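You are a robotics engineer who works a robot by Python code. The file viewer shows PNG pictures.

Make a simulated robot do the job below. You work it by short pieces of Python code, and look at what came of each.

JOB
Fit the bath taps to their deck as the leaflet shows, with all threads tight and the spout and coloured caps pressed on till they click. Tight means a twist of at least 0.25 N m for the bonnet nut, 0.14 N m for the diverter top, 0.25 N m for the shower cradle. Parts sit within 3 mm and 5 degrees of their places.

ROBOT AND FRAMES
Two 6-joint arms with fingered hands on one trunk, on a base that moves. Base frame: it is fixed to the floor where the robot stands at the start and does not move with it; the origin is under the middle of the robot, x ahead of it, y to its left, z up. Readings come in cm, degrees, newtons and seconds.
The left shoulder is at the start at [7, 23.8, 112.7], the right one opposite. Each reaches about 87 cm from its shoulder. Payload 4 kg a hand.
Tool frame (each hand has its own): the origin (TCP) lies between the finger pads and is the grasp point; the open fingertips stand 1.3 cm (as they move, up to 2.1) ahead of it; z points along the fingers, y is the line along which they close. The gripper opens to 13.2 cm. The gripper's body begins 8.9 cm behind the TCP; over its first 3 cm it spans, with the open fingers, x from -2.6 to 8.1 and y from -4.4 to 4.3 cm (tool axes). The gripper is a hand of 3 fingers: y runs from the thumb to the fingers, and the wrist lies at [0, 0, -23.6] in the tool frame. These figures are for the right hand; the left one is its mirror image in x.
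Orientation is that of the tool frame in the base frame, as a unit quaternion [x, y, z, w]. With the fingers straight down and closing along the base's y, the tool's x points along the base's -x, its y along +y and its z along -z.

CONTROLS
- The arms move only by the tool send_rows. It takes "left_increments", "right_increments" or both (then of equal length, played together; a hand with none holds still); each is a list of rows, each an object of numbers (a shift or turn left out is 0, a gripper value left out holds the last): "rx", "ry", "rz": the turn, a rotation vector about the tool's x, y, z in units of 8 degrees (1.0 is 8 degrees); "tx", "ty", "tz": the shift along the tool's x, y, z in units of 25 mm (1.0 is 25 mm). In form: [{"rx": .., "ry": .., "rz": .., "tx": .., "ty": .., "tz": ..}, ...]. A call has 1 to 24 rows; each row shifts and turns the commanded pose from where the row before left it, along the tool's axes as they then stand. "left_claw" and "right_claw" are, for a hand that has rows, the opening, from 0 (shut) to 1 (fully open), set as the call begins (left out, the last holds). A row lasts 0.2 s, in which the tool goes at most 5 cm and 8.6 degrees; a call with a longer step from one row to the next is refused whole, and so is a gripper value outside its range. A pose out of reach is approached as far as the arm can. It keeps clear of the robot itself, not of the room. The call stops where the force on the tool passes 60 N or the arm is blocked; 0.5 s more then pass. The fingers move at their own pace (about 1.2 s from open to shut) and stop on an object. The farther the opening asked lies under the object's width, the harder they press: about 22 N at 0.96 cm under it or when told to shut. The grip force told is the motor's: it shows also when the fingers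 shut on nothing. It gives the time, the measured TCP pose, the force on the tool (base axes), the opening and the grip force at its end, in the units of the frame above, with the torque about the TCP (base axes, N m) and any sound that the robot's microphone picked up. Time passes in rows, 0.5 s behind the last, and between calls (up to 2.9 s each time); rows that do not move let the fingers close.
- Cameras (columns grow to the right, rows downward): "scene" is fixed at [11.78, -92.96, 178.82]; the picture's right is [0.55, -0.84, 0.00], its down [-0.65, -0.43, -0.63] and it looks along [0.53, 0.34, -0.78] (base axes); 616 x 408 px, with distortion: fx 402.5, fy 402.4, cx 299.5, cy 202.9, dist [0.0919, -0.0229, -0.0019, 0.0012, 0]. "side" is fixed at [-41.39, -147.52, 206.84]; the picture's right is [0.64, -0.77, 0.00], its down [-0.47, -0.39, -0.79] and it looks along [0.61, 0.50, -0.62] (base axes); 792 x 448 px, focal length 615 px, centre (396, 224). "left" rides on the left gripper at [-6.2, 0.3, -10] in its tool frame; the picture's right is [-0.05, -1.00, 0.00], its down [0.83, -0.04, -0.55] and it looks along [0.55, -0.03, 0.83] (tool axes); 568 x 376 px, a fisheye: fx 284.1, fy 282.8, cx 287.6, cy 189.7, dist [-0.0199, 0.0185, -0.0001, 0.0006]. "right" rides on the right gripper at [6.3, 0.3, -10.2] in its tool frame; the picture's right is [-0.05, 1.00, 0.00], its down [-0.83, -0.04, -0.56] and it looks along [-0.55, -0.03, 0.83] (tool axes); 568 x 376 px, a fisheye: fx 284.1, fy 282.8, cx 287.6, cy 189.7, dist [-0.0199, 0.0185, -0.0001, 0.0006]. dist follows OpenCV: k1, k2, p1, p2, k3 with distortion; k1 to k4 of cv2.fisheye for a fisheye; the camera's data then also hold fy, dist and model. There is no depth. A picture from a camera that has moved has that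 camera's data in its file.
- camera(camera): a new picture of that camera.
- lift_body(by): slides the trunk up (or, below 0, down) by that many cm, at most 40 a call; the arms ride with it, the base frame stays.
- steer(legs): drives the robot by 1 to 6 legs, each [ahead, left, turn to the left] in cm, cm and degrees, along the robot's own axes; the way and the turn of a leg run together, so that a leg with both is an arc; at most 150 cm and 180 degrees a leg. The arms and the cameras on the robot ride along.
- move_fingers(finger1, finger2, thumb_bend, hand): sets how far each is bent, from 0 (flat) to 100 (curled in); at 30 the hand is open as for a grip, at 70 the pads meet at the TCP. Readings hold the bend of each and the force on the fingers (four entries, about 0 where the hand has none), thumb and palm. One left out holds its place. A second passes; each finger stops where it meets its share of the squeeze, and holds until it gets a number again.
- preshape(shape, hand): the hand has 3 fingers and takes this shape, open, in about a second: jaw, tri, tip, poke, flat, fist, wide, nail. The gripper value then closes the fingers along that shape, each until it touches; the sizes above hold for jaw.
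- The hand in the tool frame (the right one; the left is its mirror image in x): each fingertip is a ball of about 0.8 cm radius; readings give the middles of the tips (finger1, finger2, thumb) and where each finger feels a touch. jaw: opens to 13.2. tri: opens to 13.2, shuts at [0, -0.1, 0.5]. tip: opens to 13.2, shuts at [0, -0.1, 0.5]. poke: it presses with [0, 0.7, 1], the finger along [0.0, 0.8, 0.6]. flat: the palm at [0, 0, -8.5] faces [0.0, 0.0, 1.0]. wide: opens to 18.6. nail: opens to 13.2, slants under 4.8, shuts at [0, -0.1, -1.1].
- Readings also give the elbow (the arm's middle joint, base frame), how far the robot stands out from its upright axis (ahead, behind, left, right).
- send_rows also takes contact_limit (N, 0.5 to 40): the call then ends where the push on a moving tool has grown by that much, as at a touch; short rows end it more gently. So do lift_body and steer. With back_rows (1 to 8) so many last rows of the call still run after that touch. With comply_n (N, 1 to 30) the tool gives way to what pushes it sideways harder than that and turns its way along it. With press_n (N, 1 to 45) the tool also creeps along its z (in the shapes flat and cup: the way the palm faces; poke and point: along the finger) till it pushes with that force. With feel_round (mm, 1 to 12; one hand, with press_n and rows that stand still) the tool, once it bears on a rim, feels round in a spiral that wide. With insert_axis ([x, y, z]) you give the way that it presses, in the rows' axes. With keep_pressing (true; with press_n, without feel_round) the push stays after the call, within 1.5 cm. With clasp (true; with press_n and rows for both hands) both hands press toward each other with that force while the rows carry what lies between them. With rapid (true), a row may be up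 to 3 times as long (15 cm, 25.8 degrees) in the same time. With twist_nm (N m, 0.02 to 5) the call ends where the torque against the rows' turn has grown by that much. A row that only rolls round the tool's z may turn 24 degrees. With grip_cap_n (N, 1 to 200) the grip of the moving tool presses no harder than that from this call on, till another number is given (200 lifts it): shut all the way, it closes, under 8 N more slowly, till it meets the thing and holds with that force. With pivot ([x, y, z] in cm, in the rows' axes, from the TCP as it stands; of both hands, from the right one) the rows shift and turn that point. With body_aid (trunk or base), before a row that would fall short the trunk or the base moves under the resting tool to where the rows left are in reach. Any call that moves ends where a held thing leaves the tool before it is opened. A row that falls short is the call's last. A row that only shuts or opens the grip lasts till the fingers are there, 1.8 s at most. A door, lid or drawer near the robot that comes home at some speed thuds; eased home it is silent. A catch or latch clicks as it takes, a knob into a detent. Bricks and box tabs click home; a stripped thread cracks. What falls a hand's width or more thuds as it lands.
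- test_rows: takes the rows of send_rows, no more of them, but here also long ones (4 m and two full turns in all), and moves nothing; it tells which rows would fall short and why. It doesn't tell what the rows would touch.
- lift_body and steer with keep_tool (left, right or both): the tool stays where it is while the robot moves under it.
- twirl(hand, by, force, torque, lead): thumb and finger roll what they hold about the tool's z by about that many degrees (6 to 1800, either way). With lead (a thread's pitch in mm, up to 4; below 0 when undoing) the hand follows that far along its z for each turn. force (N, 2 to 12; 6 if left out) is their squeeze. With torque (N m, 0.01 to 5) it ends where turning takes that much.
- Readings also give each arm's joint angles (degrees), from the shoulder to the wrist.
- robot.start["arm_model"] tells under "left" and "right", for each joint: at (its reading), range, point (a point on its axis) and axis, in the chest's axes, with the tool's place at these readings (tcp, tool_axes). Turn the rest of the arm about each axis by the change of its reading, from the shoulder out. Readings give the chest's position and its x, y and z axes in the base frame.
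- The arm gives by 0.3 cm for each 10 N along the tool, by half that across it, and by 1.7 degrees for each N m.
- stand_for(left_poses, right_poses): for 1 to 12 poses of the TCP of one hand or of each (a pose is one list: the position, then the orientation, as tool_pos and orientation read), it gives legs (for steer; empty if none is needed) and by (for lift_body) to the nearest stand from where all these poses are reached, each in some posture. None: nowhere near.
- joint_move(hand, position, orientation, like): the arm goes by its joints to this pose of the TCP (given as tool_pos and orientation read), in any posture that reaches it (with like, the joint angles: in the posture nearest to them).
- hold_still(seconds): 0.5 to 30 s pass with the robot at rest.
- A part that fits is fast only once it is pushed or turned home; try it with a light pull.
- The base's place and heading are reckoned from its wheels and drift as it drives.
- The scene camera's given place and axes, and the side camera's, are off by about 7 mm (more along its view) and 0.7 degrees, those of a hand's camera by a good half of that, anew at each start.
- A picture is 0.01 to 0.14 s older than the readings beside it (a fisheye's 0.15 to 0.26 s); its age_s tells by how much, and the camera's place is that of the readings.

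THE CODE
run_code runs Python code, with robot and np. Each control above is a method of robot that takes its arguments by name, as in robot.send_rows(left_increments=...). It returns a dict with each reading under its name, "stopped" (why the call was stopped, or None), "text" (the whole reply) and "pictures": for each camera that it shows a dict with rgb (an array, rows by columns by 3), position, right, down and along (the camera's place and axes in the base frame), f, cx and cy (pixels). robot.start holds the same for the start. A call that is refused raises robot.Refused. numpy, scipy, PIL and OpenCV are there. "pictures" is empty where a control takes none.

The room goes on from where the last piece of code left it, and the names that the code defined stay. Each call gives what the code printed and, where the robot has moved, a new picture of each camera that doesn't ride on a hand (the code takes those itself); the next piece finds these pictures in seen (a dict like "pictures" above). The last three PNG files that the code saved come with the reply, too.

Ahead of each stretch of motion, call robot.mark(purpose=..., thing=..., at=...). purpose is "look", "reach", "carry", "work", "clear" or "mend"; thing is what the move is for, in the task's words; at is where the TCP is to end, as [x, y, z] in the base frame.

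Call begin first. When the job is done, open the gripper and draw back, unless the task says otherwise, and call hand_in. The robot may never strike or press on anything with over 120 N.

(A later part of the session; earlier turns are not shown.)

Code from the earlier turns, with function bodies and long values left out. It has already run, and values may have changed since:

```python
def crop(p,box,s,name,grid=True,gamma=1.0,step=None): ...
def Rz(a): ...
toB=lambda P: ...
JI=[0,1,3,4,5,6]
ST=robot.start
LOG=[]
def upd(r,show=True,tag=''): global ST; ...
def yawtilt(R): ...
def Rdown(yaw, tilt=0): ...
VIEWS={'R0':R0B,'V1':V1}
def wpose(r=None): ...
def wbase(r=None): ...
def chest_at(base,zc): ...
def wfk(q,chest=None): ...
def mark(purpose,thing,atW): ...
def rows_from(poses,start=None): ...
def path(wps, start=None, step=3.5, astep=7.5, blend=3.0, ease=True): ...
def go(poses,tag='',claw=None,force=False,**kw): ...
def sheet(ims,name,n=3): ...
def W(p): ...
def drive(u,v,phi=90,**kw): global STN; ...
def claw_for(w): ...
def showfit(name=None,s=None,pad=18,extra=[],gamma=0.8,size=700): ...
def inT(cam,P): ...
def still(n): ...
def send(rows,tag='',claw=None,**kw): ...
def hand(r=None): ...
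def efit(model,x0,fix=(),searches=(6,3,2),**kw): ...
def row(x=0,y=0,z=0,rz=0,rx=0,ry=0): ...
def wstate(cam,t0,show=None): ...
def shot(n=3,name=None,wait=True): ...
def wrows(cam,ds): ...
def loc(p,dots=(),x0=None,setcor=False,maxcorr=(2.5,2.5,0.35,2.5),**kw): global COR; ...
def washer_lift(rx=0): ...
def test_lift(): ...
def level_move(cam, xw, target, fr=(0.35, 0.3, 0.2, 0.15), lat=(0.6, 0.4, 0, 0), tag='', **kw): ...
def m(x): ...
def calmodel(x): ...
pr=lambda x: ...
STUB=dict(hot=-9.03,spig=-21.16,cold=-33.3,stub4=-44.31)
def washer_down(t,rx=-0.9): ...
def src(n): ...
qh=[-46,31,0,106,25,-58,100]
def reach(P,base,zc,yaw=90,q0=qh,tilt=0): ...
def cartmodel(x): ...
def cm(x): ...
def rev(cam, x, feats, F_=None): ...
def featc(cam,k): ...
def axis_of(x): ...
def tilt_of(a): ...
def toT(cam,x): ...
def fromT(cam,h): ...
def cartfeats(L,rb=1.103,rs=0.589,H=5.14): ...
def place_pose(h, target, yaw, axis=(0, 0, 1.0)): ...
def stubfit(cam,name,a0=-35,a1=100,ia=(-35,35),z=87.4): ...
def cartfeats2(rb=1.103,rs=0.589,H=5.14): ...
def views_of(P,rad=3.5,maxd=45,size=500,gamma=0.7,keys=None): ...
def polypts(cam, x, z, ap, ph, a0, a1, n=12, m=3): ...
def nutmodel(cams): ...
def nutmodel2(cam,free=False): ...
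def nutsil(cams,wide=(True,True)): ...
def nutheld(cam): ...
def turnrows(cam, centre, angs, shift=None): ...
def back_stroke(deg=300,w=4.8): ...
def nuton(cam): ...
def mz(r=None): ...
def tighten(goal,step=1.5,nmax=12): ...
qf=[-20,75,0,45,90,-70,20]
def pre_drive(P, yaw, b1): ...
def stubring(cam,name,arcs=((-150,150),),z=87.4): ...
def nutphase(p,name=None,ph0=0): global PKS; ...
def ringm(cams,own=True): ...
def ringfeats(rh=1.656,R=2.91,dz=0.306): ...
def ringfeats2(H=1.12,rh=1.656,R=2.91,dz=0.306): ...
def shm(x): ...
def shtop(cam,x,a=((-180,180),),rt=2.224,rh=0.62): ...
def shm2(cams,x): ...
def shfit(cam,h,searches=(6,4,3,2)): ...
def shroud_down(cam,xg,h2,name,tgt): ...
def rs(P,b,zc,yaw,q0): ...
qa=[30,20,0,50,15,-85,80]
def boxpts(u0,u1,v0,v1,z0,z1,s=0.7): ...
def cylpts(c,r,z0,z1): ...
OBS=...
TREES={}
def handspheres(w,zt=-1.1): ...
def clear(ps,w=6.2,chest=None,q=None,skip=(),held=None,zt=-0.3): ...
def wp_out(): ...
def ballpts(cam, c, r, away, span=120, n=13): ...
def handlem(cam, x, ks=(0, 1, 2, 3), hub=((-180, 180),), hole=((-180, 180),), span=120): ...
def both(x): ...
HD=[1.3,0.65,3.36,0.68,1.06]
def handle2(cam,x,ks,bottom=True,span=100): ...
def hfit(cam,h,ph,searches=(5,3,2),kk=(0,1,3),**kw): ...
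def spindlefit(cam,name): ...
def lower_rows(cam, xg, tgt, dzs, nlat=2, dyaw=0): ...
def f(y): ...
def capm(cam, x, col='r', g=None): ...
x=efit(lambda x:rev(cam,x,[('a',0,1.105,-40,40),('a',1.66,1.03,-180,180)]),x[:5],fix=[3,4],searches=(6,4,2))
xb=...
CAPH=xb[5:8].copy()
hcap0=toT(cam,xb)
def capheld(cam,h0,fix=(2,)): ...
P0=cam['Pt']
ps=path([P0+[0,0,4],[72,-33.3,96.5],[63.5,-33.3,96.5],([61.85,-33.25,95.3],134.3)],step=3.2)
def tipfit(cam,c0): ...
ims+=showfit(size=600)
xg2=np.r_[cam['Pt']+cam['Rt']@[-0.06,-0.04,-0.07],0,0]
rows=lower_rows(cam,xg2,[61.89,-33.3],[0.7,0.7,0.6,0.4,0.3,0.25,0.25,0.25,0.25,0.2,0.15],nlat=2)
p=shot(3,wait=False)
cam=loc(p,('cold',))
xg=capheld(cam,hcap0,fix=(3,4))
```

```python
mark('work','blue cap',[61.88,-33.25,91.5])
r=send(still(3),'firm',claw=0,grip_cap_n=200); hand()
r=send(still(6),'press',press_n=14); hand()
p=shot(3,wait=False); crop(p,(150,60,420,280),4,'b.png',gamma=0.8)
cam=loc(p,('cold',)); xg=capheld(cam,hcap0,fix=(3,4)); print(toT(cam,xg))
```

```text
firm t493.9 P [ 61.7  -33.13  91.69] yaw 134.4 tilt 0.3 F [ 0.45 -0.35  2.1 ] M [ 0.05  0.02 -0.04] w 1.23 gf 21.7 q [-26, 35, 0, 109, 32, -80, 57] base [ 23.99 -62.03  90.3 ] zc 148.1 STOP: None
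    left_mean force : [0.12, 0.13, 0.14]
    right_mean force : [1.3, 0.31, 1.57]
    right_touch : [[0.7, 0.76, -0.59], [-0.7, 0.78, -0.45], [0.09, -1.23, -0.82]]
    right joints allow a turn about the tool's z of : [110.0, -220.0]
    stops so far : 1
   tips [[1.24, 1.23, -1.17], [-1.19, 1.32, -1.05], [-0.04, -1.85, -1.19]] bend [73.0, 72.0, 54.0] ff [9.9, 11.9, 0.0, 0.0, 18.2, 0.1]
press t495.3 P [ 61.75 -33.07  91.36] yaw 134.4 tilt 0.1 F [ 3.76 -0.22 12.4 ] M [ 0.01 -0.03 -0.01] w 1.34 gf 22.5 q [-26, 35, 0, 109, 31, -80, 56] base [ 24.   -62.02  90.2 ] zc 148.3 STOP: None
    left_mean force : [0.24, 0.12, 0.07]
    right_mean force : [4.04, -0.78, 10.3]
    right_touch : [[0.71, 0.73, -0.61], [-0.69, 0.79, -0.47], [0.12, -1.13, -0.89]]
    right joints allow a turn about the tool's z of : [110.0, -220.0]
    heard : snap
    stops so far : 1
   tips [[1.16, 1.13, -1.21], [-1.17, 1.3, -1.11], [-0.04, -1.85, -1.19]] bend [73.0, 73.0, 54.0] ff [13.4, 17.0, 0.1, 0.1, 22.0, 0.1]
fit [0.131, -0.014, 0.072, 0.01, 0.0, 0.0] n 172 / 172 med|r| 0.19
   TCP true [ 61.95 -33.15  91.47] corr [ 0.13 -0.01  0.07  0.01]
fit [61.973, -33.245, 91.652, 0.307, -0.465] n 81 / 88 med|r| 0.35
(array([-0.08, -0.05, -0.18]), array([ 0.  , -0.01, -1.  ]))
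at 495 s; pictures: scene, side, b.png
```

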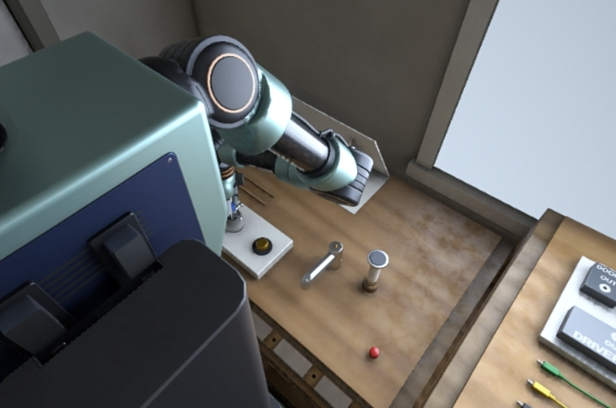

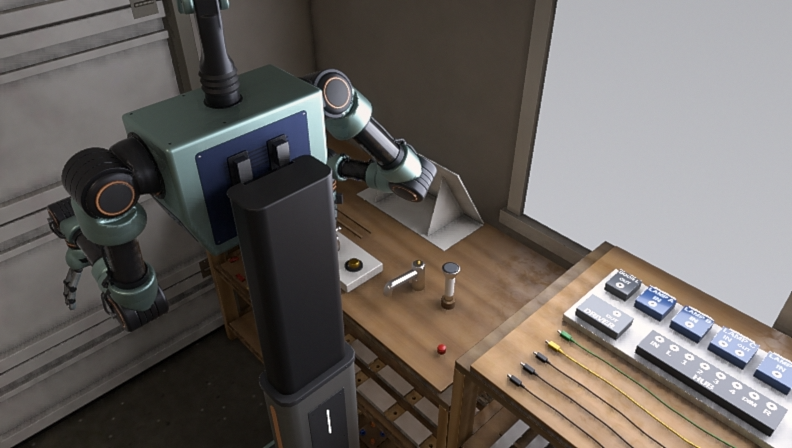

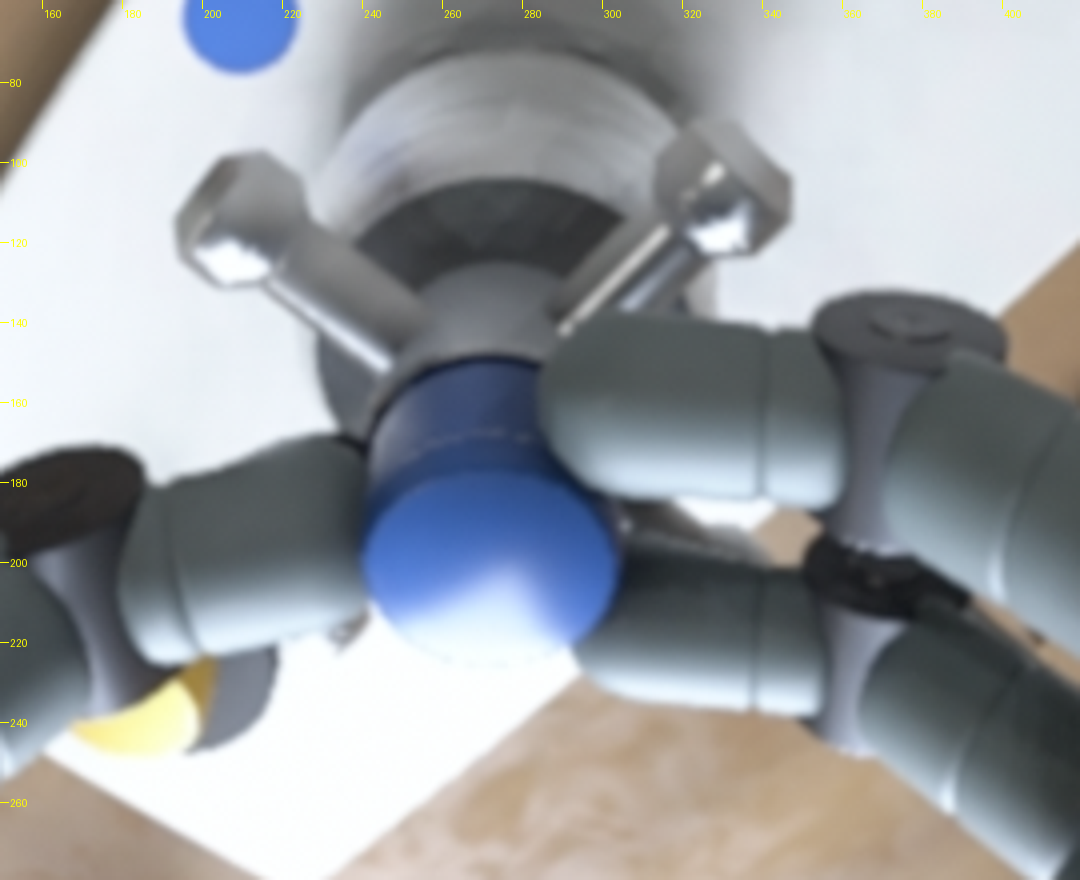

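```python
r=upd(robot.hold_still(seconds=0.5))
if toB(r['right_mean force'])[2]>4:
    print('still pressing')
else:
    r=send([row(z=-0.06)]*5,'light pull',contact_limit=3); hand()
```

```text
t495.8 P [ 61.75 -33.07  91.37] yaw 134.4 tilt 0.1 F [ 4.87 -0.99 12.8 ] M [ 0.08  0.   -0.01] w 1.34 gf 22.8 q [-26, 35, 0, 109, 31, -80, 56] base [ 23.99 -62.03  90.2 ] zc 148.3 STOP: None
    left_mean force : [-0.08, 0.0, 0.13]
    right_mean force : [4.42, -0.92, 13.4]
    right_touch : [[0.76, 0.75, -0.58], [-0.61, 0.8, -0.47], [0.06, -1.21, -0.86]]
    stops so far : 1
still pressing
at 496 s; pictures: scene, side
```

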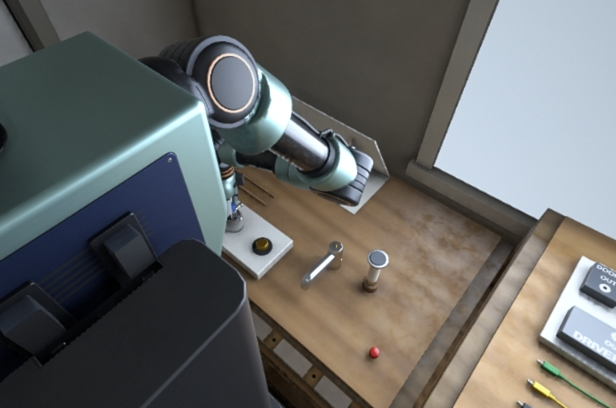

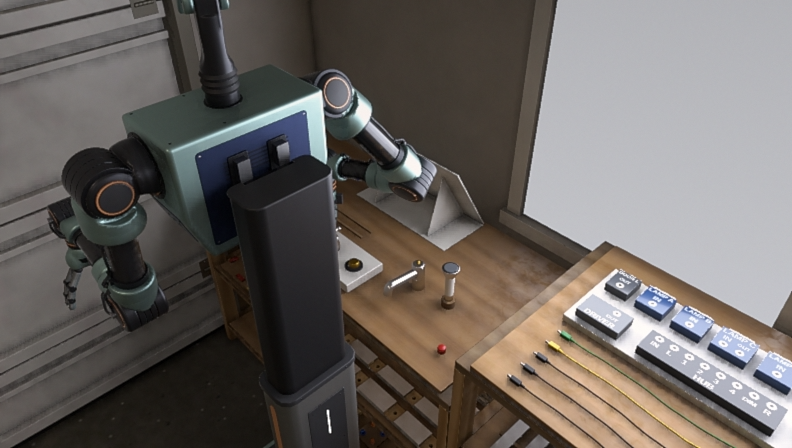

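```python
def pullcheck(first,goal=2.5,step=0.08,nmax=6):
    r=send([row(z=-first/2)]*2+still(2),'ease')
    for i in range(nmax):
        fz=toB(r['right_mean force'])[2]
        if fz<-goal: break
        r=upd(robot.send_rows(right_increments=[row(z=-float(np.clip((fz+goal+0.6)*0.03,0.04,0.2)))]+still(2)),show=False); print('  Fz %.1f z %.2f'%(toB(r['right_mean force'])[2],wpose()[0][2]),r.get('heard',''))
    return r
r=pullcheck(0.42)
```

```text
ease t496.7 P [ 61.74 -33.08  91.41] yaw 134.4 tilt 0.1 F [3.87 0.5  3.3 ] M [0.08 0.   0.01] w 1.25 gf 22.0 q [-26, 35, 0, 109, 31, -80, 57] base [ 23.99 -62.02  90.3 ] zc 148.2 STOP: None
    left_mean force : [-0.35, -0.06, 0.04]
    right_mean force : [3.91, 0.47, 3.97]
    right_touch : [[0.67, 0.72, -0.62], [-0.74, 0.74, -0.51], [0.05, -1.21, -0.98]]
    right joints allow a turn about the tool's z of : [110.0, -220.0]
    stops so far : 1
  Fz 1.1 z 91.44 
  Fz -2.0 z 91.48 
  Fz -4.6 z 91.45
at 499 s; pictures: scene, side
```

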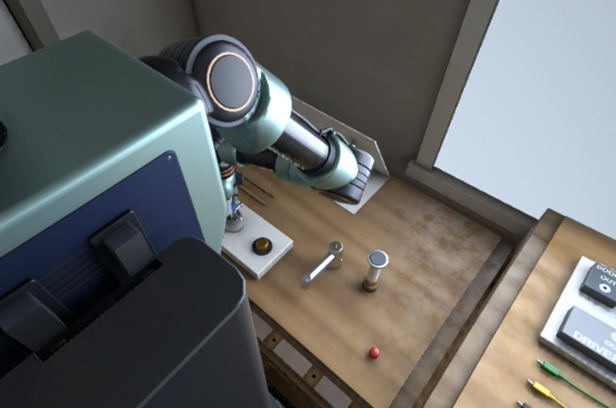

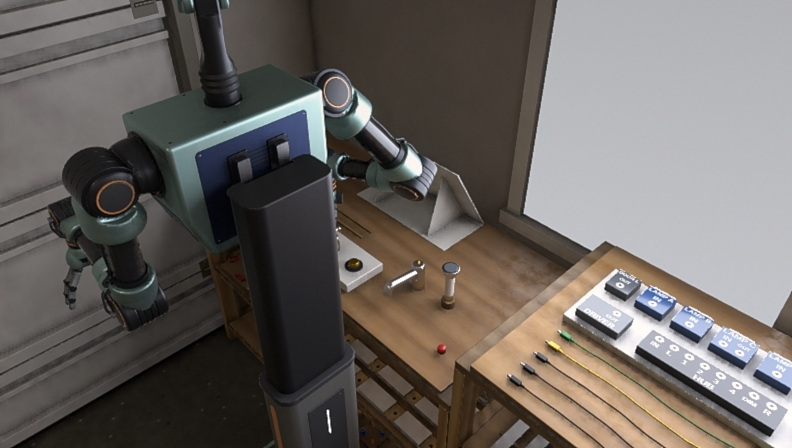

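```python
print(qh,qa,qf,JI)
for v in (-70,-74,-78,-82,-86,-91):
    for yaw in (134,90):
        print(v,yaw,[rs([58.9,-82.8,z],[23.2,v,88],148.2,yaw,ST['right_joint angles']) for z in (81.2,85,96)])
print(robot.start['arm_model']['right'])
```

```text
[-46, 31, 0, 106, 25, -58, 100] [30, 20, 0, 50, 15, -85, 80] [-20, 75, 0, 45, 90, -70, 20] [0, 1, 3, 4, 5, 6]
-70 134 [(5.7, [-66, 21, 92, 20, -21, 46]), (17.9, [-66, 28, 105, 10, -23, 62]), (55.6, [-66, 6, 144, -71, -20, 120])]
-70 90 [(5.7, [-66, 21, 92, 20, -21, 90]), (17.9, [-66, 28, 105, 10, -23, 106]), (54.6, [-66, 71, 144, -32, -106, 169])]
-74 134 [(2.1, [-66, 22, 95, 19, -27, 48]), (12.0, [-66, 28, 106, 13, -29, 60]), (55.5, [-66, -20, 144, -135, -8, 159])]
-74 90 [(2.1, [-66, 22, 95, 19, -27, 92]), (12.0, [-66, 28, 106, 13, -29, 104]), (47.6, [-66, 94, 144, -18, -104, 172])]
-78 134 [(0.0, [-64, 23, 98, 18, -33, 50]), (6.3, [-66, 28, 107, 16, -35, 58]), (76.5, [-66, 78, 144, -113, -114, 140])]
-78 90 [(0.0, [-64, 23, 98, 18, -33, 94]), (6.3, [-66, 28, 107, 16, -35, 102]), (43.4, [-66, 91, 144, -19, -88, 172])]
-82 134 [(0.0, [-60, 24, 100, 19, -39, 50]), (0.7, [-66, 29, 109, 17, -41, 58]), (41.7, [-66, 91, 144, -33, -84, 156])]
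-82 90 [(0.0, [-60, 24, 100, 19, -39, 94]), (0.7, [-66, 29, 109, 17, -41, 102]), (36.0, [-66, 91, 144, -15, -74, 172])]
-86 134 [(0.0, [-56, 24, 101, 19, -44, 50]), (0.0, [-62, 29, 110, 19, -47, 57]), (29.9, [-66, 76, 144, -5, -56, 123])]
-86 90 [(0.0, [-56, 24, 101, 19, -45, 94]), (0.0, [-62, 29, 110, 19, -47, 101]), (30.8, [-66, 74, 144, -5, -60, 156])]
-91 134 [(0.0, [-49, 24, 101, 20, -51, 50]), (0.0, [-54, 29, 110, 21, -54, 56]), (19.6, [-66, 79, 138, 13, -50, 114])]
-91 90 [(0.0, [-49, 24, 101, 20, -51, 94]), (0.0, [-54, 29, 110, 21, -54, 100]), (17.5, [-66, 92, 137, 5, -48, 172])]
{'at': [41.44, 107.05, 0.0, 131.65, -49.97, 110.38, 132.59], 'range': [[-66.0, 170.0], [-23.0, 147.0], [0.0, 0.0], [2.0, 144.0], [-164.0, 164.0], [-115.0, 115.0], [-172.0, 172.0]], 'point': [[6.85, -16.69, 0.07], [6.85, -23.67, 0.07], [4.98, -32.86, 2.19], [2.86, -54.3, 9.12], [10.86, -50.02, 14.45], [25.63, -36.39, 21.94], [25.65, -36.4, 16.44]], 'axis': [[0.0, -1.0, 0.0009], [-0.7488, -0.0006, -0.6628], [0.0, 0.0, 0.0], [-0.6337, 0.2939, 0.7156], [0.6887, 0.6357, 0.3488], [-0.6774, 0.7356, -0.0032], [0.0026, -0.002, -1.0]], 'slides': [False, False, False, False, False, False, False], 'tcp': [25.7, -36.43, -1.7], 'tool_axes': [[-1.0, -0.0008, -0.0026], [-0.0008, 1.0, -0.002], [0.0026, -0.002, -1.0]]}
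at 499 s; pictures: none, as the robot has not moved
```

```python
cam=W(shot(1,wait=False)); P0=cam['Pt']
mark('clear','blue cap',P0+[0,0,4.3])
r=send(wrows(cam,[[0,0,-0.1],[0,0,0],[0,0,.2],[0,0,.7],[0,0,1.1],[0,0,1.2],[0,0,1.0]]),'release',claw=claw_for(4.2)); hand()
p=shot(4,'Vbluedone'); crop(p,(150,20,420,240),4,'b.png',gamma=0.8)
cam=loc(p,('cold',),setcor=True)
xg=efit(lambda x:rev(cam,x,[('a',0,CAPH[0],-60,60),('a',CAPH[2],CAPH[1],-180,180)]),[61.88,-33.28,91.65,0,0],fix=[3,4],searches=(4,3,2))
x=efit(lambda x:handlem(cam,np.r_[x,HD],ks=(0,1,2),hub=((-60,60),),hole=(),span=100),[61.85,-33.25,91.6,0,0,90],fix=[3,4],searches=(5,3,2),minmag=1.5); showfit('a.png')
```

```text
release t502.4 P [ 61.71 -33.08  95.81] yaw 134.4 tilt 0.2 F [-0.98 -0.23 -0.5 ] M [-0.03 -0.03 -0.04] w 4.09 gf 0.3 q [-28, 43, 0, 117, 37, -82, 64] base [ 23.99 -62.03  90.3 ] zc 148.2 STOP: None
    right joints allow a turn about the tool's z of : [100.0, -230.0]
    stops so far : 1
   tips [[1.16, 2.87, -1.05], [-1.2, 2.93, -1.0], [-0.03, -3.02, -1.16]] bend [61.0, 61.0, 43.0] ff [0.1, 0.0, 0.0, 0.1, 0.1, 0.0]
fit [0.133, -0.078, 0.156, 0.052, 0.0, 0.0] n 186 / 186 med|r| 0.10
   TCP true [ 61.86 -33.15  95.9 ] corr [ 0.13 -0.08  0.16  0.05]
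fit [61.676, -32.993, 92.235, 0.0, 0.0] n 91 / 96 med|r| 0.71
fit [61.986, -33.352, 91.466, 0.0, 0.0, 88.823] n 56 / 63 med|r| 0.37
at 503 s; pictures: scene, side, b.png, a.png
```

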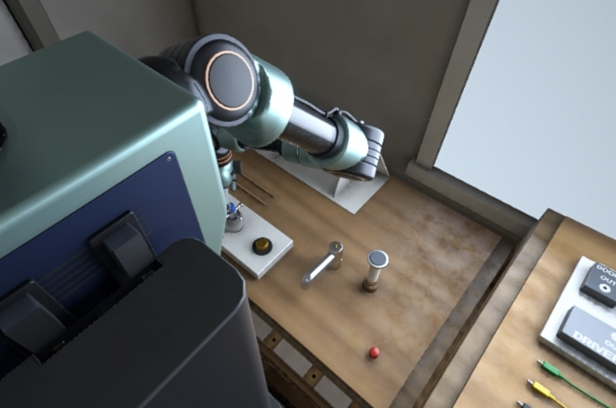

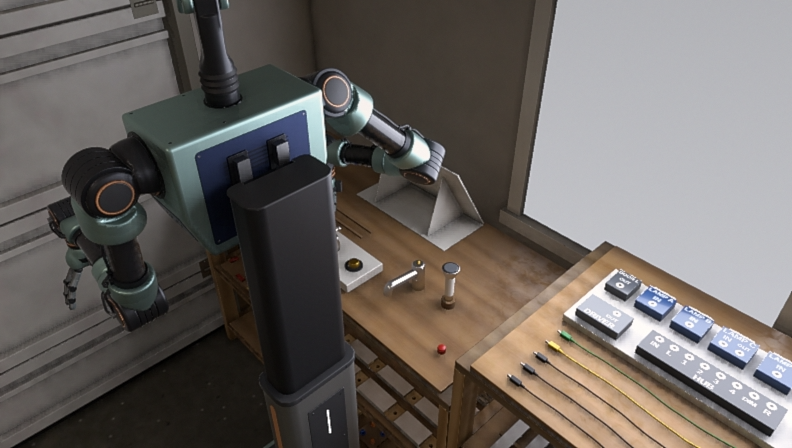

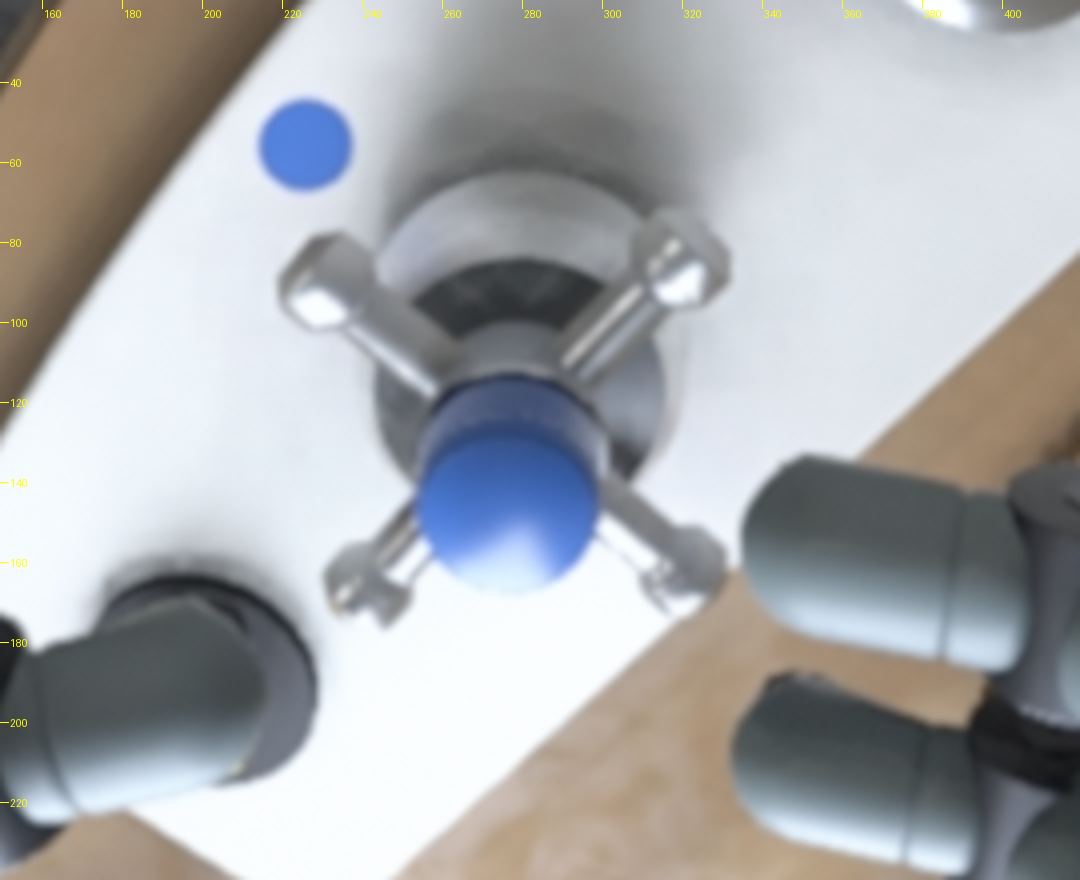

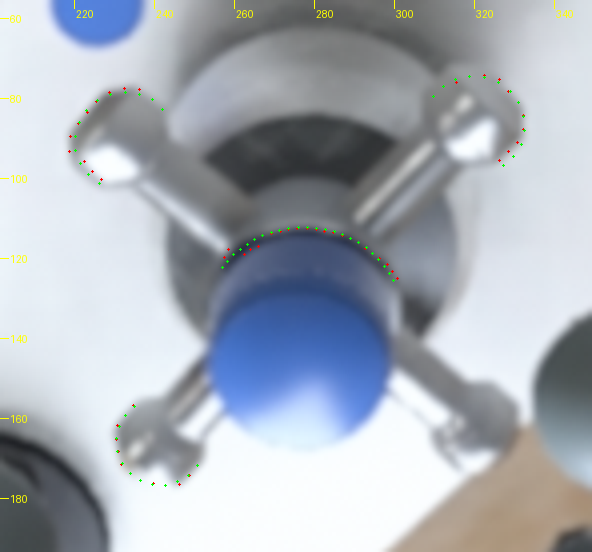

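```python
xg=efit(lambda x:rev(cam,x,[('a',CAPH[2],CAPH[1],-180,180)]),[61.88,-33.28,91.65,0,0],fix=[0,1,3,4],searches=(4,3,2)); showfit('a.png')
b1=[22.7,-89,88]; b0=wbase(); P0,R0=wpose()
dR=Rz(b1[2]-b0[2]); P1=dR@(P0-[b0[0],b0[1],0])+[b1[0],b1[1],0]; R1=dR@R0; print(P1,yawtilt(R1))
ps=path([[60.5,-69,94],[59.0,-80.5,87.5],([58.9,-82.8,84.2],132)],start=(P1,R1),step=3.3)
Q=clear(ps,w=4.2,chest=chest_at(b1,148.2))
Q=clear([(np.array([58.9,-82.8,81.2]),Rdown(132))],w=4.2,chest=chest_at(b1,148.2),q=Q[-1])
```

```text
fit [61.88, -33.28, 91.709, 0.0, 0.0] n 64 / 72 med|r| 0.85
[ 61.54 -61.59  95.8 ] (np.float64(132.08956249360065), np.float64(0.16198516637668345))
check n 9 err 0.00 qmin [-57.  29. 108.  21. -80.  57.] qmax [-31.  47. 121.  37. -50.  69.] qend [-56.  29. 108.  21. -50.  57.] elbow zmin 127
{}
check n 1 err 0.00 qmin [-52.  25. 101.  21. -48.  52.] qmax [-52.  25. 101.  21. -48.  52.] qend [-52.  25. 101.  21. -48.  52.] elbow zmin 128
{}
at 503 s; pictures: a.png
```

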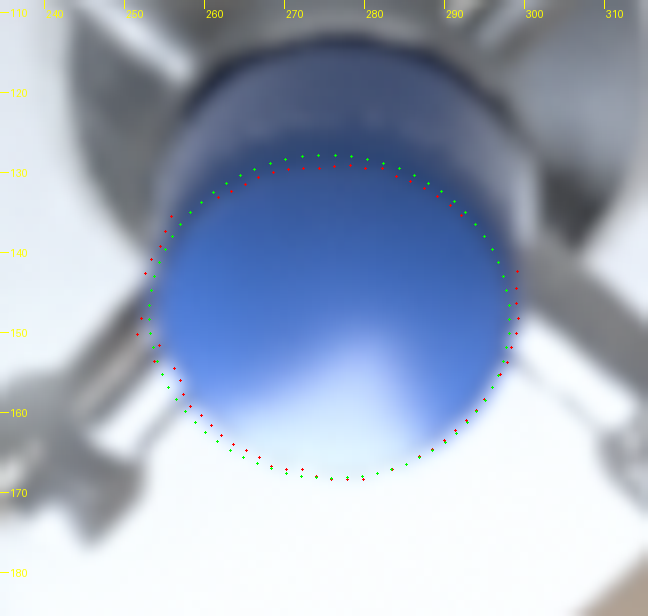

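```python
for k in ('hot','cold'):
    c=[61.85,STUB[k]]; OBS[k]=np.r_[OBS[k],cylpts(c,1.15,91.6,93.6)]; TREES.pop(k,None)
mark('reach','red cap',[58.9,-82.8,81.2])
r=drive(22.7,-89,88)
p=shot(4,'Vspout1'); crop(p,(0,0,568,376),2,'b.png',gamma=0.8)
```

```text
drive t505.4 P [ 61.53 -62.22  95.79] yaw 131.8 tilt 0.3 F [ 0.09  0.11 -0.2 ] M [ 0.01  0.   -0.01] w 4.09 gf 0.2 q [-28, 43, 0, 116, 37, -82, 64] base [ 22.5  -89.57  87.46] zc 148.2 STOP: None
    stops so far : 1
at 506 s; pictures: scene, side, b.png
```

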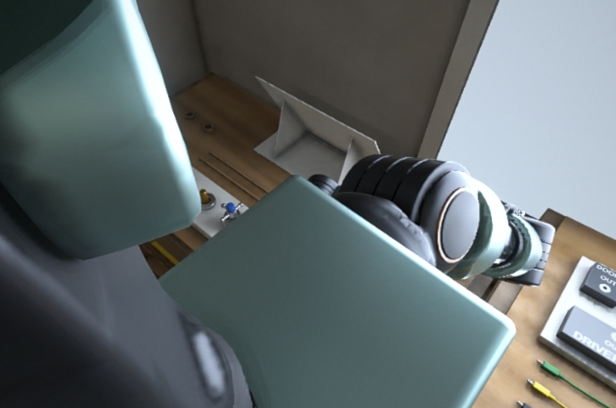

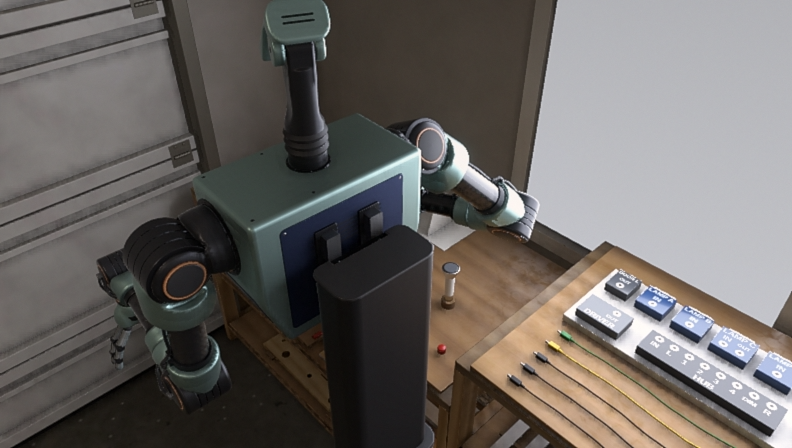

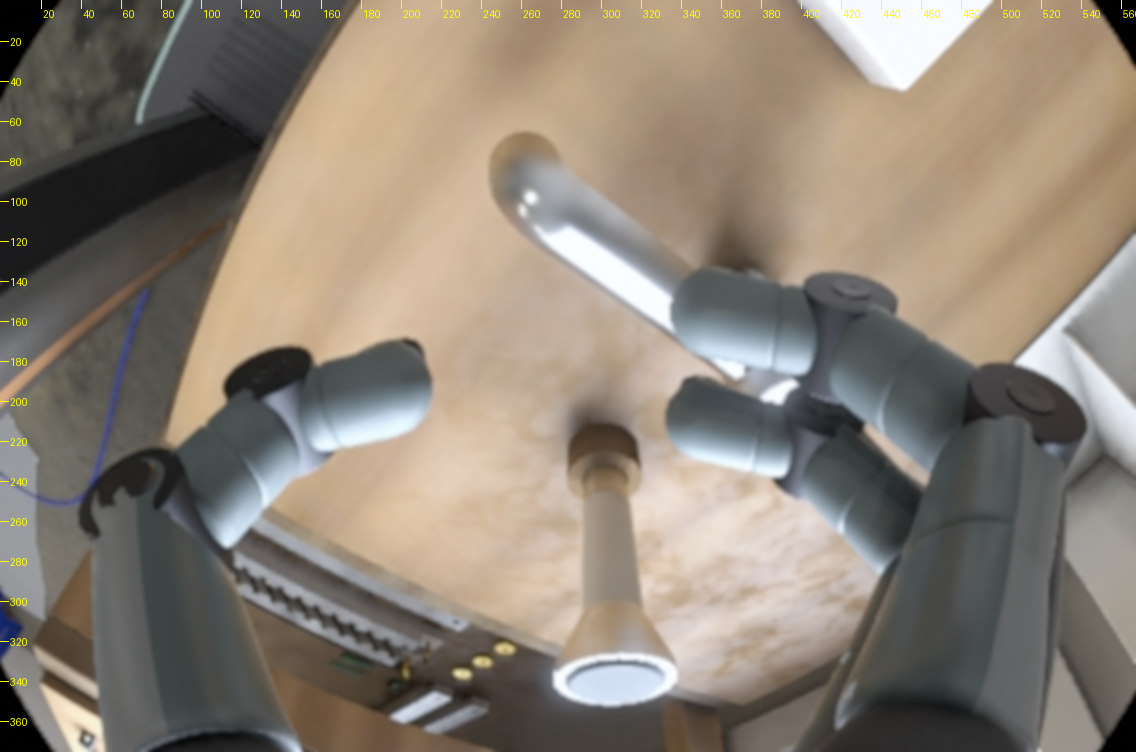

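```python
ps=path([[60.5,-69,94],[59.0,-80.5,87.5],([58.9,-82.8,84.2],132)],step=3.3)
Q=clear(ps,w=4.2)
r=go(ps,'to red cap'); hand()
p=shot(4,'Vred'); cam=W(p)
CAPG=[1.13,1.35,1.06,1.742]
x=efit(lambda x:capm(cam,x),[58.9,-82.8,81.25,0,0]+CAPG,fix=[2,3,4,5,6,7,8],searches=(14,8,4,2))
showfit('a.png'); crop(p,(0,0,568,376),2,'b.png',gamma=0.8); print(cam['Pt'],inT(cam,x[:3]))
```

```text
check n 9 err 0.00 qmin [-56.  29. 108.  21. -80.  57.] qmax [-31.  46. 121.  37. -51.  68.] qend [-55.  29. 108.  21. -51.  57.] elbow zmin 127
{}
to red cap t508.2 P [ 58.83 -82.99  84.25] yaw 131.8 tilt 0.3 F [-0.63 -0.58  0.  ] M [0.01 0.   0.  ] w 4.09 gf 0.1 q [-56, 29, 0, 108, 21, -50, 57] base [ 22.49 -89.56  87.46] zc 148.2 STOP: None
    right joints allow a turn about the tool's z of : [110.0, -230.0]
    stops so far : 1
   tips [[1.16, 2.87, -1.05], [-1.2, 2.93, -1.0], [-0.03, -3.02, -1.16]] bend [61.0, 61.0, 43.0] ff [0.1, 0.0, 0.1, 0.0, 0.0, 0.0]
fit [58.848, -83.114, 81.25, 0.0, 0.0, 1.13, 1.35, 1.06, 1.742] n 116 / 116 med|r| 0.33
[ 58.87 -82.94  84.26] [-0.13 -0.14  3.01]
at 509 s; pictures: scene, side, a.png, b.png
```

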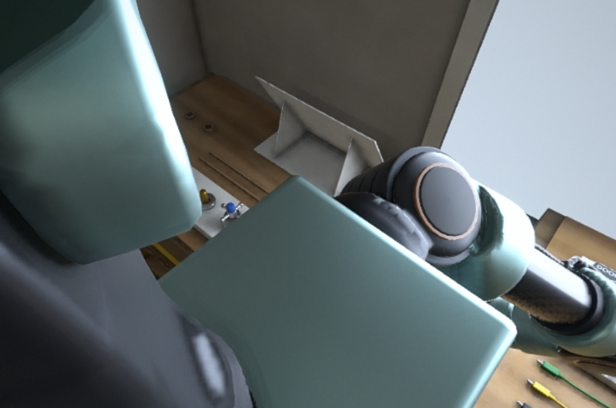

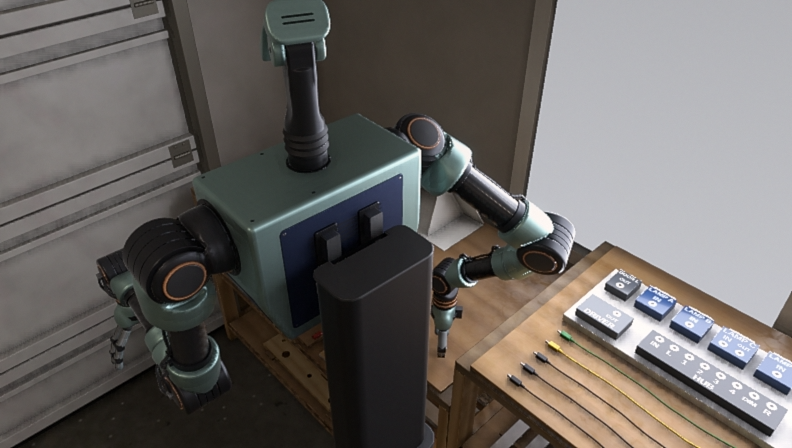

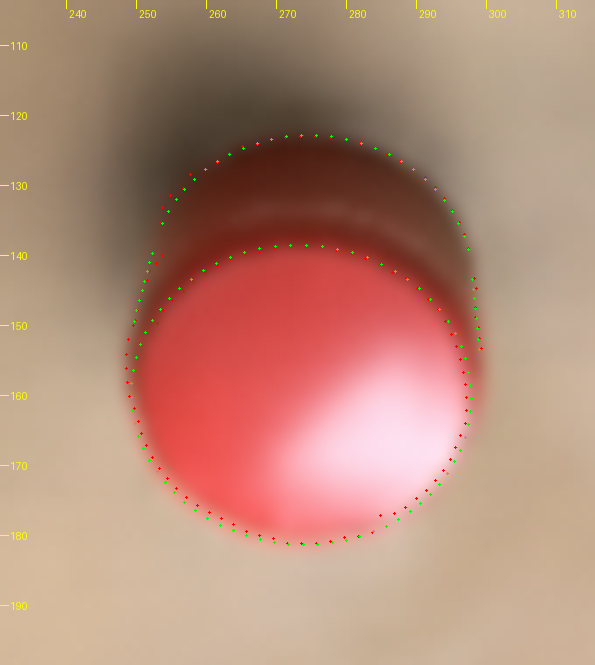

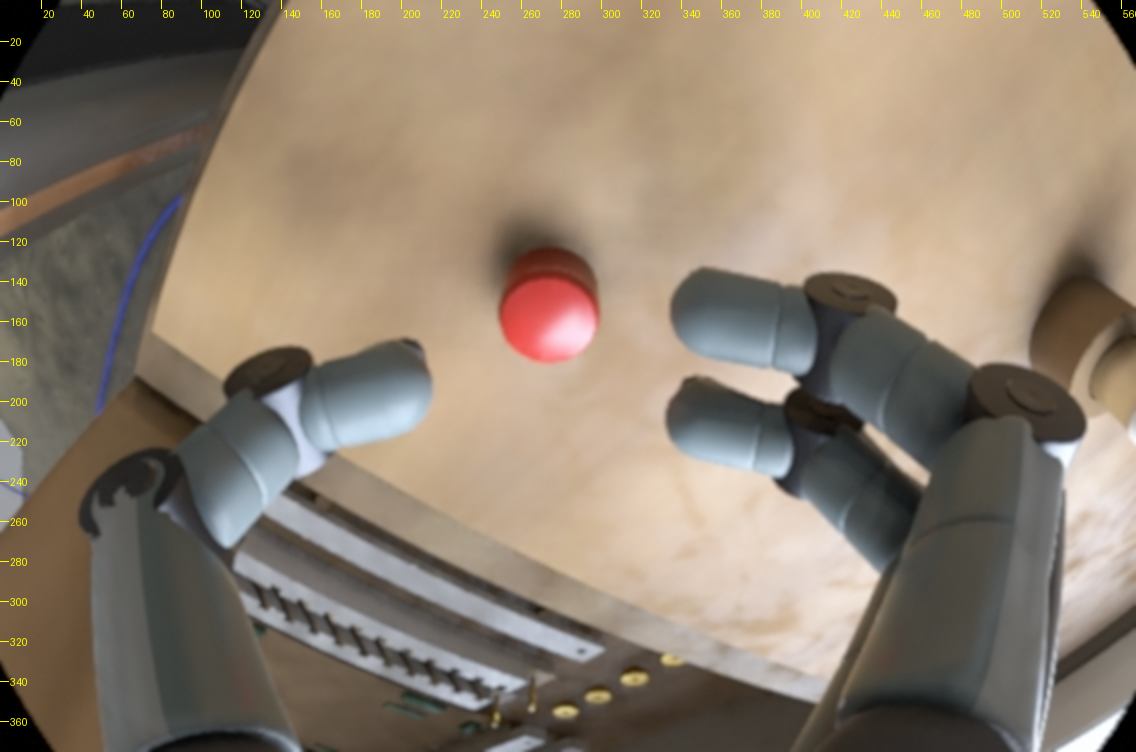

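```python
tgt=np.array([x[0],x[1],81.22])-cam['Rt']@[-0.03,0.0,0]
d=tgt-cam['Pt']; print(d)
r=send(wrows(cam,[[d[0]/2,d[1]/2,-0.9],[d[0]/2,d[1]/2,-0.9],[0,0,-0.6],[0,0,-0.4],[0,0,d[2]+2.8]]),'down',contact_limit=2.5)
r=send(still(6),'pinch',claw=0,grip_cap_n=7); hand()
p=shot(3,'Vredheld',wait=False); cam=W(p); print(cam['Pt'])
xb=efit(lambda x:rev(cam,x,[('a',0,CAPH[0],-35,45),('a',CAPH[2],CAPH[1],-180,180)]),[x[0],x[1],81.25,0,0],fix=[2,3,4],searches=(6,4,2)); hcap0=toT(cam,xb); print(hcap0)
showfit('a.png')
```

```text
[-0.04 -0.15 -3.04]
down t510.5 P [ 58.7  -82.91  81.26] yaw 131.8 tilt 0.3 F [0.08 0.92 0.1 ] M [-0.04 -0.01 -0.01] w 4.09 gf 0.0 q [-52, 25, 0, 101, 20, -48, 52] base [ 22.49 -89.56  87.46] zc 148.2 STOP: None
    right joints allow a turn about the tool's z of : [120.0, -220.0]
    stops so far : 1
pinch t513.1 P [ 58.69 -82.94  81.28] yaw 131.8 tilt 0.3 F [-0.1  -0.82 -0.4 ] M [-0.03  0.02  0.01] w 1.14 gf 6.2 q [-52, 25, 0, 101, 20, -48, 52] base [ 22.49 -89.56  87.46] zc 148.2 STOP: None
    left_mean force : [0.14, -0.06, -0.07]
    right_mean force : [0.17, 0.13, 0.22]
    right_touch : [[0.64, 0.65, -0.73], [-0.64, 0.72, -0.6], [0.03, -1.16, -1.19]]
    right joints allow a turn about the tool's z of : [120.0, -220.0]
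    stops so far : 1
   tips [[1.19, 1.06, -1.06], [-1.25, 1.17, -1.06], [-0.05, -1.83, -1.13]] bend [73.0, 72.0, 53.0] ff [2.2, 4.2, 0.0, 0.0, 5.8, 0.1]
[ 58.77 -82.93  81.21]
fit [58.733, -83.095, 81.25, 0.0, 0.0] n 85 / 88 med|r| 0.42
(array([-0.09, -0.14, -0.05]), array([ 0.,  0., -1.]))
at 513 s; pictures: scene, side, a.png
```

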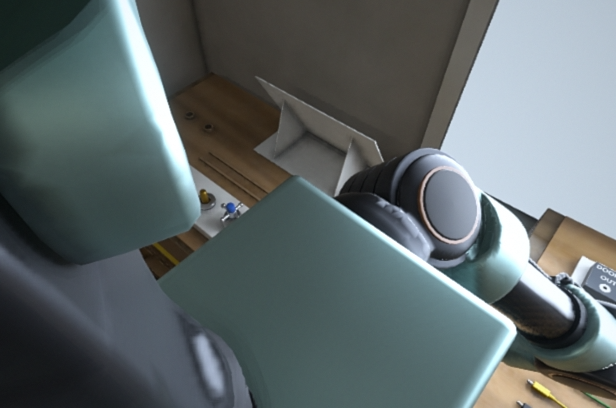

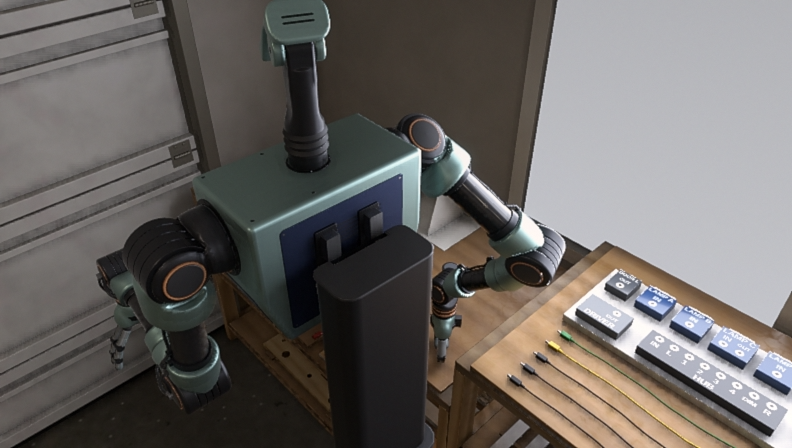

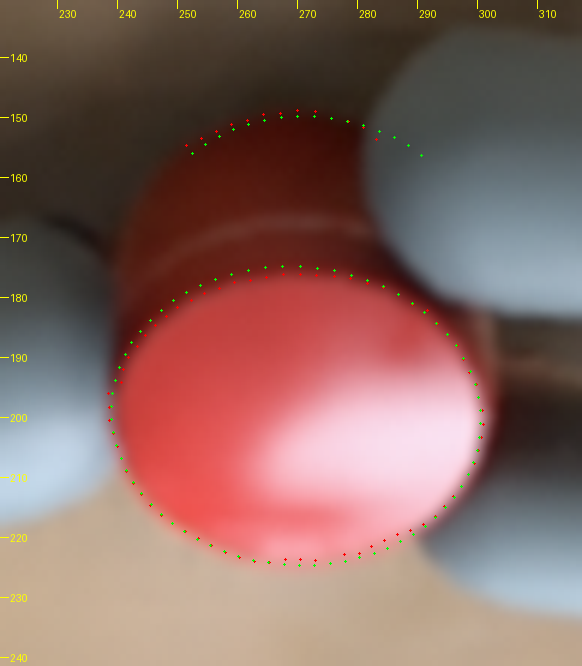

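```python
q0=[-28, 43, 0, 116, 37, -82, 64]
for b in ([24.3,-26.5,90],[24.5,-30,90],[24.8,-24,90]):
    print(b,[rs([61.85,-9.1,z],b,148.2,134.5,q0) for z in (91.4,95.4,96.5)])
    print('   cradle',[[rs([75.9,19.9,z],b,zc,134.5,qa)[0] for z in (81.3,83,85,90)] for zc in (148.2,146,144,142)])
ims=views_of([75.9,19.9,83.5],rad=4.5,maxd=60,size=500)
sheet(ims[:6],'a.png',3)
print([ (l['time'],np.round(wbase(l),1).tolist()) for l in LOG if 'time' in l and wbase(l)[1]>-40][::25])
```

```text
[24.3, -26.5, 90] [(0.0, [-49, 45, 119, 31, -64, 68]), (0.0, [-56, 61, 126, 35, -59, 83]), (0.0, [-59, 69, 128, 35, -56, 90])]
   cradle [[1.6, 0.0, 0.0, 0.0], [0.0, 0.0, 0.0, 0.0], [0.0, 0.0, 0.0, 0.0], [0.0, 0.0, 0.0, 0.0]]
[24.5, -30, 90] [(0.0, [-42, 41, 116, 32, -70, 64]), (0.0, [-46, 54, 124, 37, -68, 74]), (0.0, [-48, 58, 126, 38, -67, 78])]
   cradle [[3.6, 2.6, 1.5, 0.0], [2.4, 0.9, 0.0, 0.0], [0.8, 0.0, 0.0, 0.0], [0.0, 0.0, 0.0, 0.0]]
[24.8, -24, 90] [(0.0, [-54, 46, 121, 29, -61, 70]), (0.0, [-62, 64, 128, 31, -56, 88]), (0.1, [-66, 73, 130, 30, -52, 97])]
   cradle [[0.0, 0.0, 0.0, 0.0], [0.0, 0.0, 0.0, 0.0], [0.0, 0.0, 0.0, 0.0], [0.0, 0.0, 0.0, 0.0]]
[('V38', 14), ('V39', 16), ('V37', 19), ('V36', 22), ('V2', 60)]
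[(110.8, [24.0, -36.2, 90.5]), (146.9, [25.0, -23.2, 90.5]), (183.7, [25.3, -26.2, 90.1]), (348.5, [24.9, -35.0, 90.0]), (372.6, [24.9, -35.0, 90.0])]
at 513 s; pictures: a.png
```

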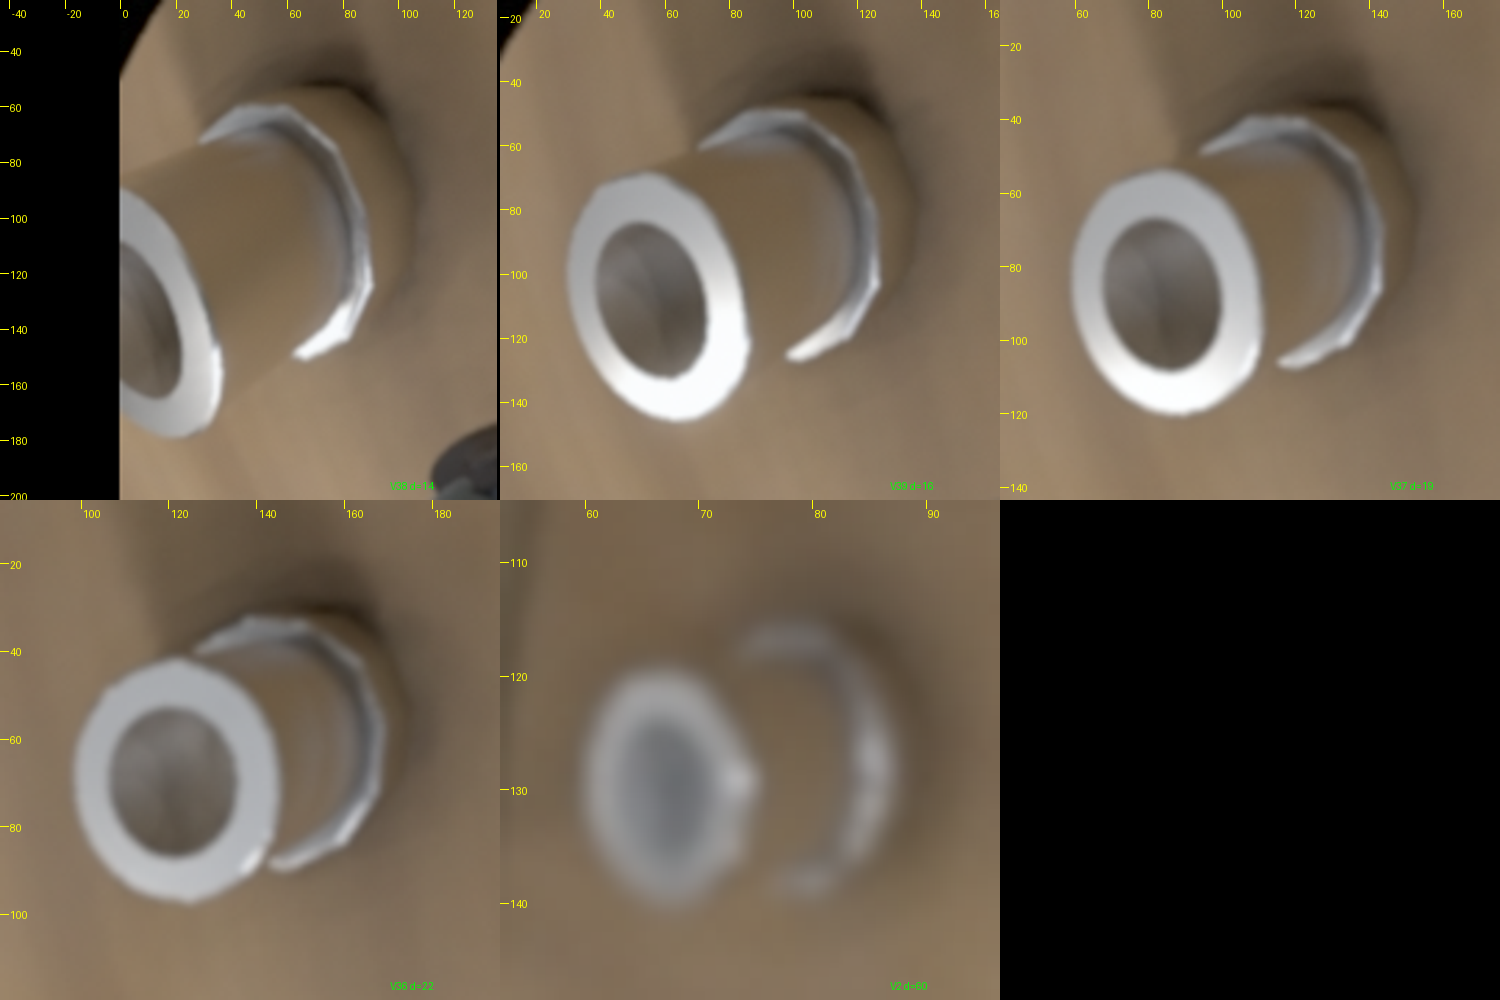

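```python
b1=[24.6,-26.5,90]
Pp,yp=pre_drive([61.85,-9.6,96.4],134.5,b1); print(Pp,yp)
P0=wpose()[0]
ps=path([P0+[0,0.3,4],[59.5,-76.5,91],(Pp,yp)],step=3.0)
Q=clear(ps,w=2.2)
t=robot.test_rows(right_increments=rows_from(ps)); print(t['text'][:400])
```

```text
[ 60.46 -74.33  96.4 ] 131.9565470900715
check n 8 err 0.00 qmin [-61.  26. 104.  20. -61.  54.] qmax [-53.  69. 129.  33. -50.  91.] qend [-61.  69. 129.  33. -55.  91.] elbow zmin 129
{}
every row is in reach
right fingertips at the last pose, as now bent (base frame): [[51.2, -80.5, 97.4], [52.7, -82.4, 97.3], [49.5, -83.2, 97.5]]
at 513 s; pictures: scene, side
```

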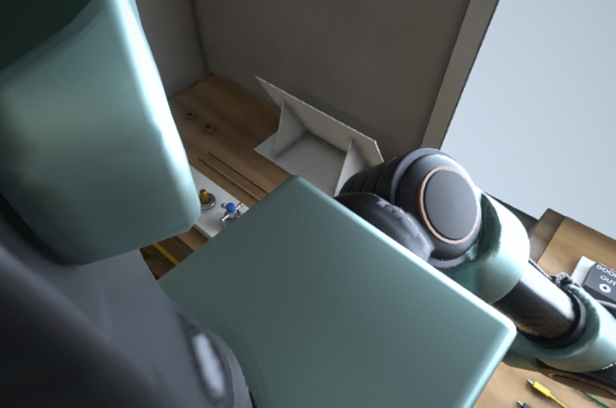

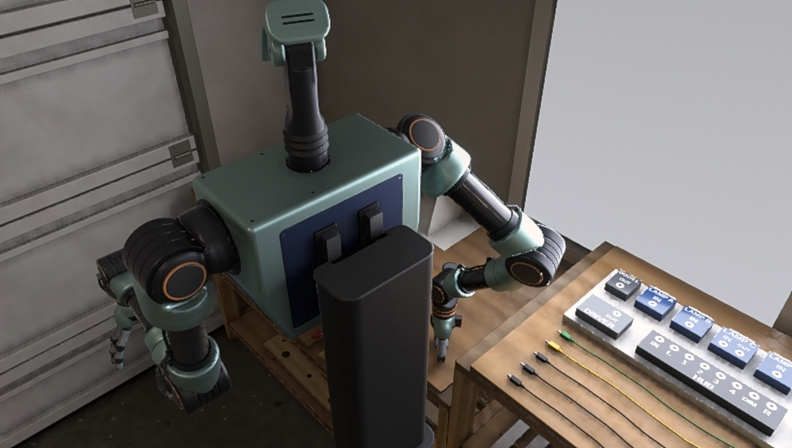

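```python
print(np.round(wfk(Q[-1])[2],1))
mark('carry','red cap',[61.85,-9.1,91.6])
r=go(ps,'lift'); hand()
assert r['stopped'] is None and r['right_gripper_width']>0.9
r=drive(*b1)
p=shot(4,'Vredhover'); crop(p,(0,0,568,376),2,'b.png',gamma=0.8)
cam=loc(p,('hot',),setcor=True); showfit('a.png'); print(wbase())
```

```text
[[ 39.6 -83.1 148.3]
 [ 46.5 -83.4 148.3]
 [ 76.  -93.4 140. ]
 [ 72.5 -87.3 132.2]
 [ 60.4 -74.3 120. ]
 [ 60.4 -74.3 114.5]]
lift t515.3 P [ 60.68 -74.29  96.23] yaw 132.2 tilt 0.3 F [ 0.04 -0.3   0.5 ] M [-0.01 -0.02  0.01] w 1.17 gf 7.0 q [-61, 69, 0, 129, 33, -55, 91] base [ 22.49 -89.56  87.46] zc 148.2 STOP: None
    right_touch : [[0.67, 0.59, -0.77], [-0.65, 0.65, -0.7], [-0.02, -1.23, -1.27]]
    right joints allow a turn about the tool's z of : [80.0, -260.0]
    stops so far : 1
   tips [[1.19, 1.06, -1.06], [-1.25, 1.17, -1.06], [-0.05, -1.83, -1.13]] bend [73.0, 73.0, 53.0] ff [3.0, 5.5, 0.0, 0.0, 6.6, 0.0]
drive t519.6 P [62.28 -8.01 96.21] yaw 134.4 tilt 0.5 F [-0.46 -0.36  0.1 ] M [0.02 0.   0.01] w 1.08 gf 6.6 q [-61, 69, 0, 129, 33, -55, 91] base [ 24.97 -24.47  89.46] zc 148.2 STOP: None
    right_touch : [[0.66, 0.59, -0.66], [-0.76, 0.66, -0.52], [0.05, -1.3, -1.19]]
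    stops so far : 1
fit [0.034, -0.056, 0.083, -0.025, 0.0, 0.0] n 195 / 195 med|r| 0.19
   TCP true [62.27 -8.12 96.28] corr [ 0.03 -0.06  0.08 -0.02]
[ 25.   -24.51  89.43]
at 520 s; pictures: scene, side, b.png, a.png
```

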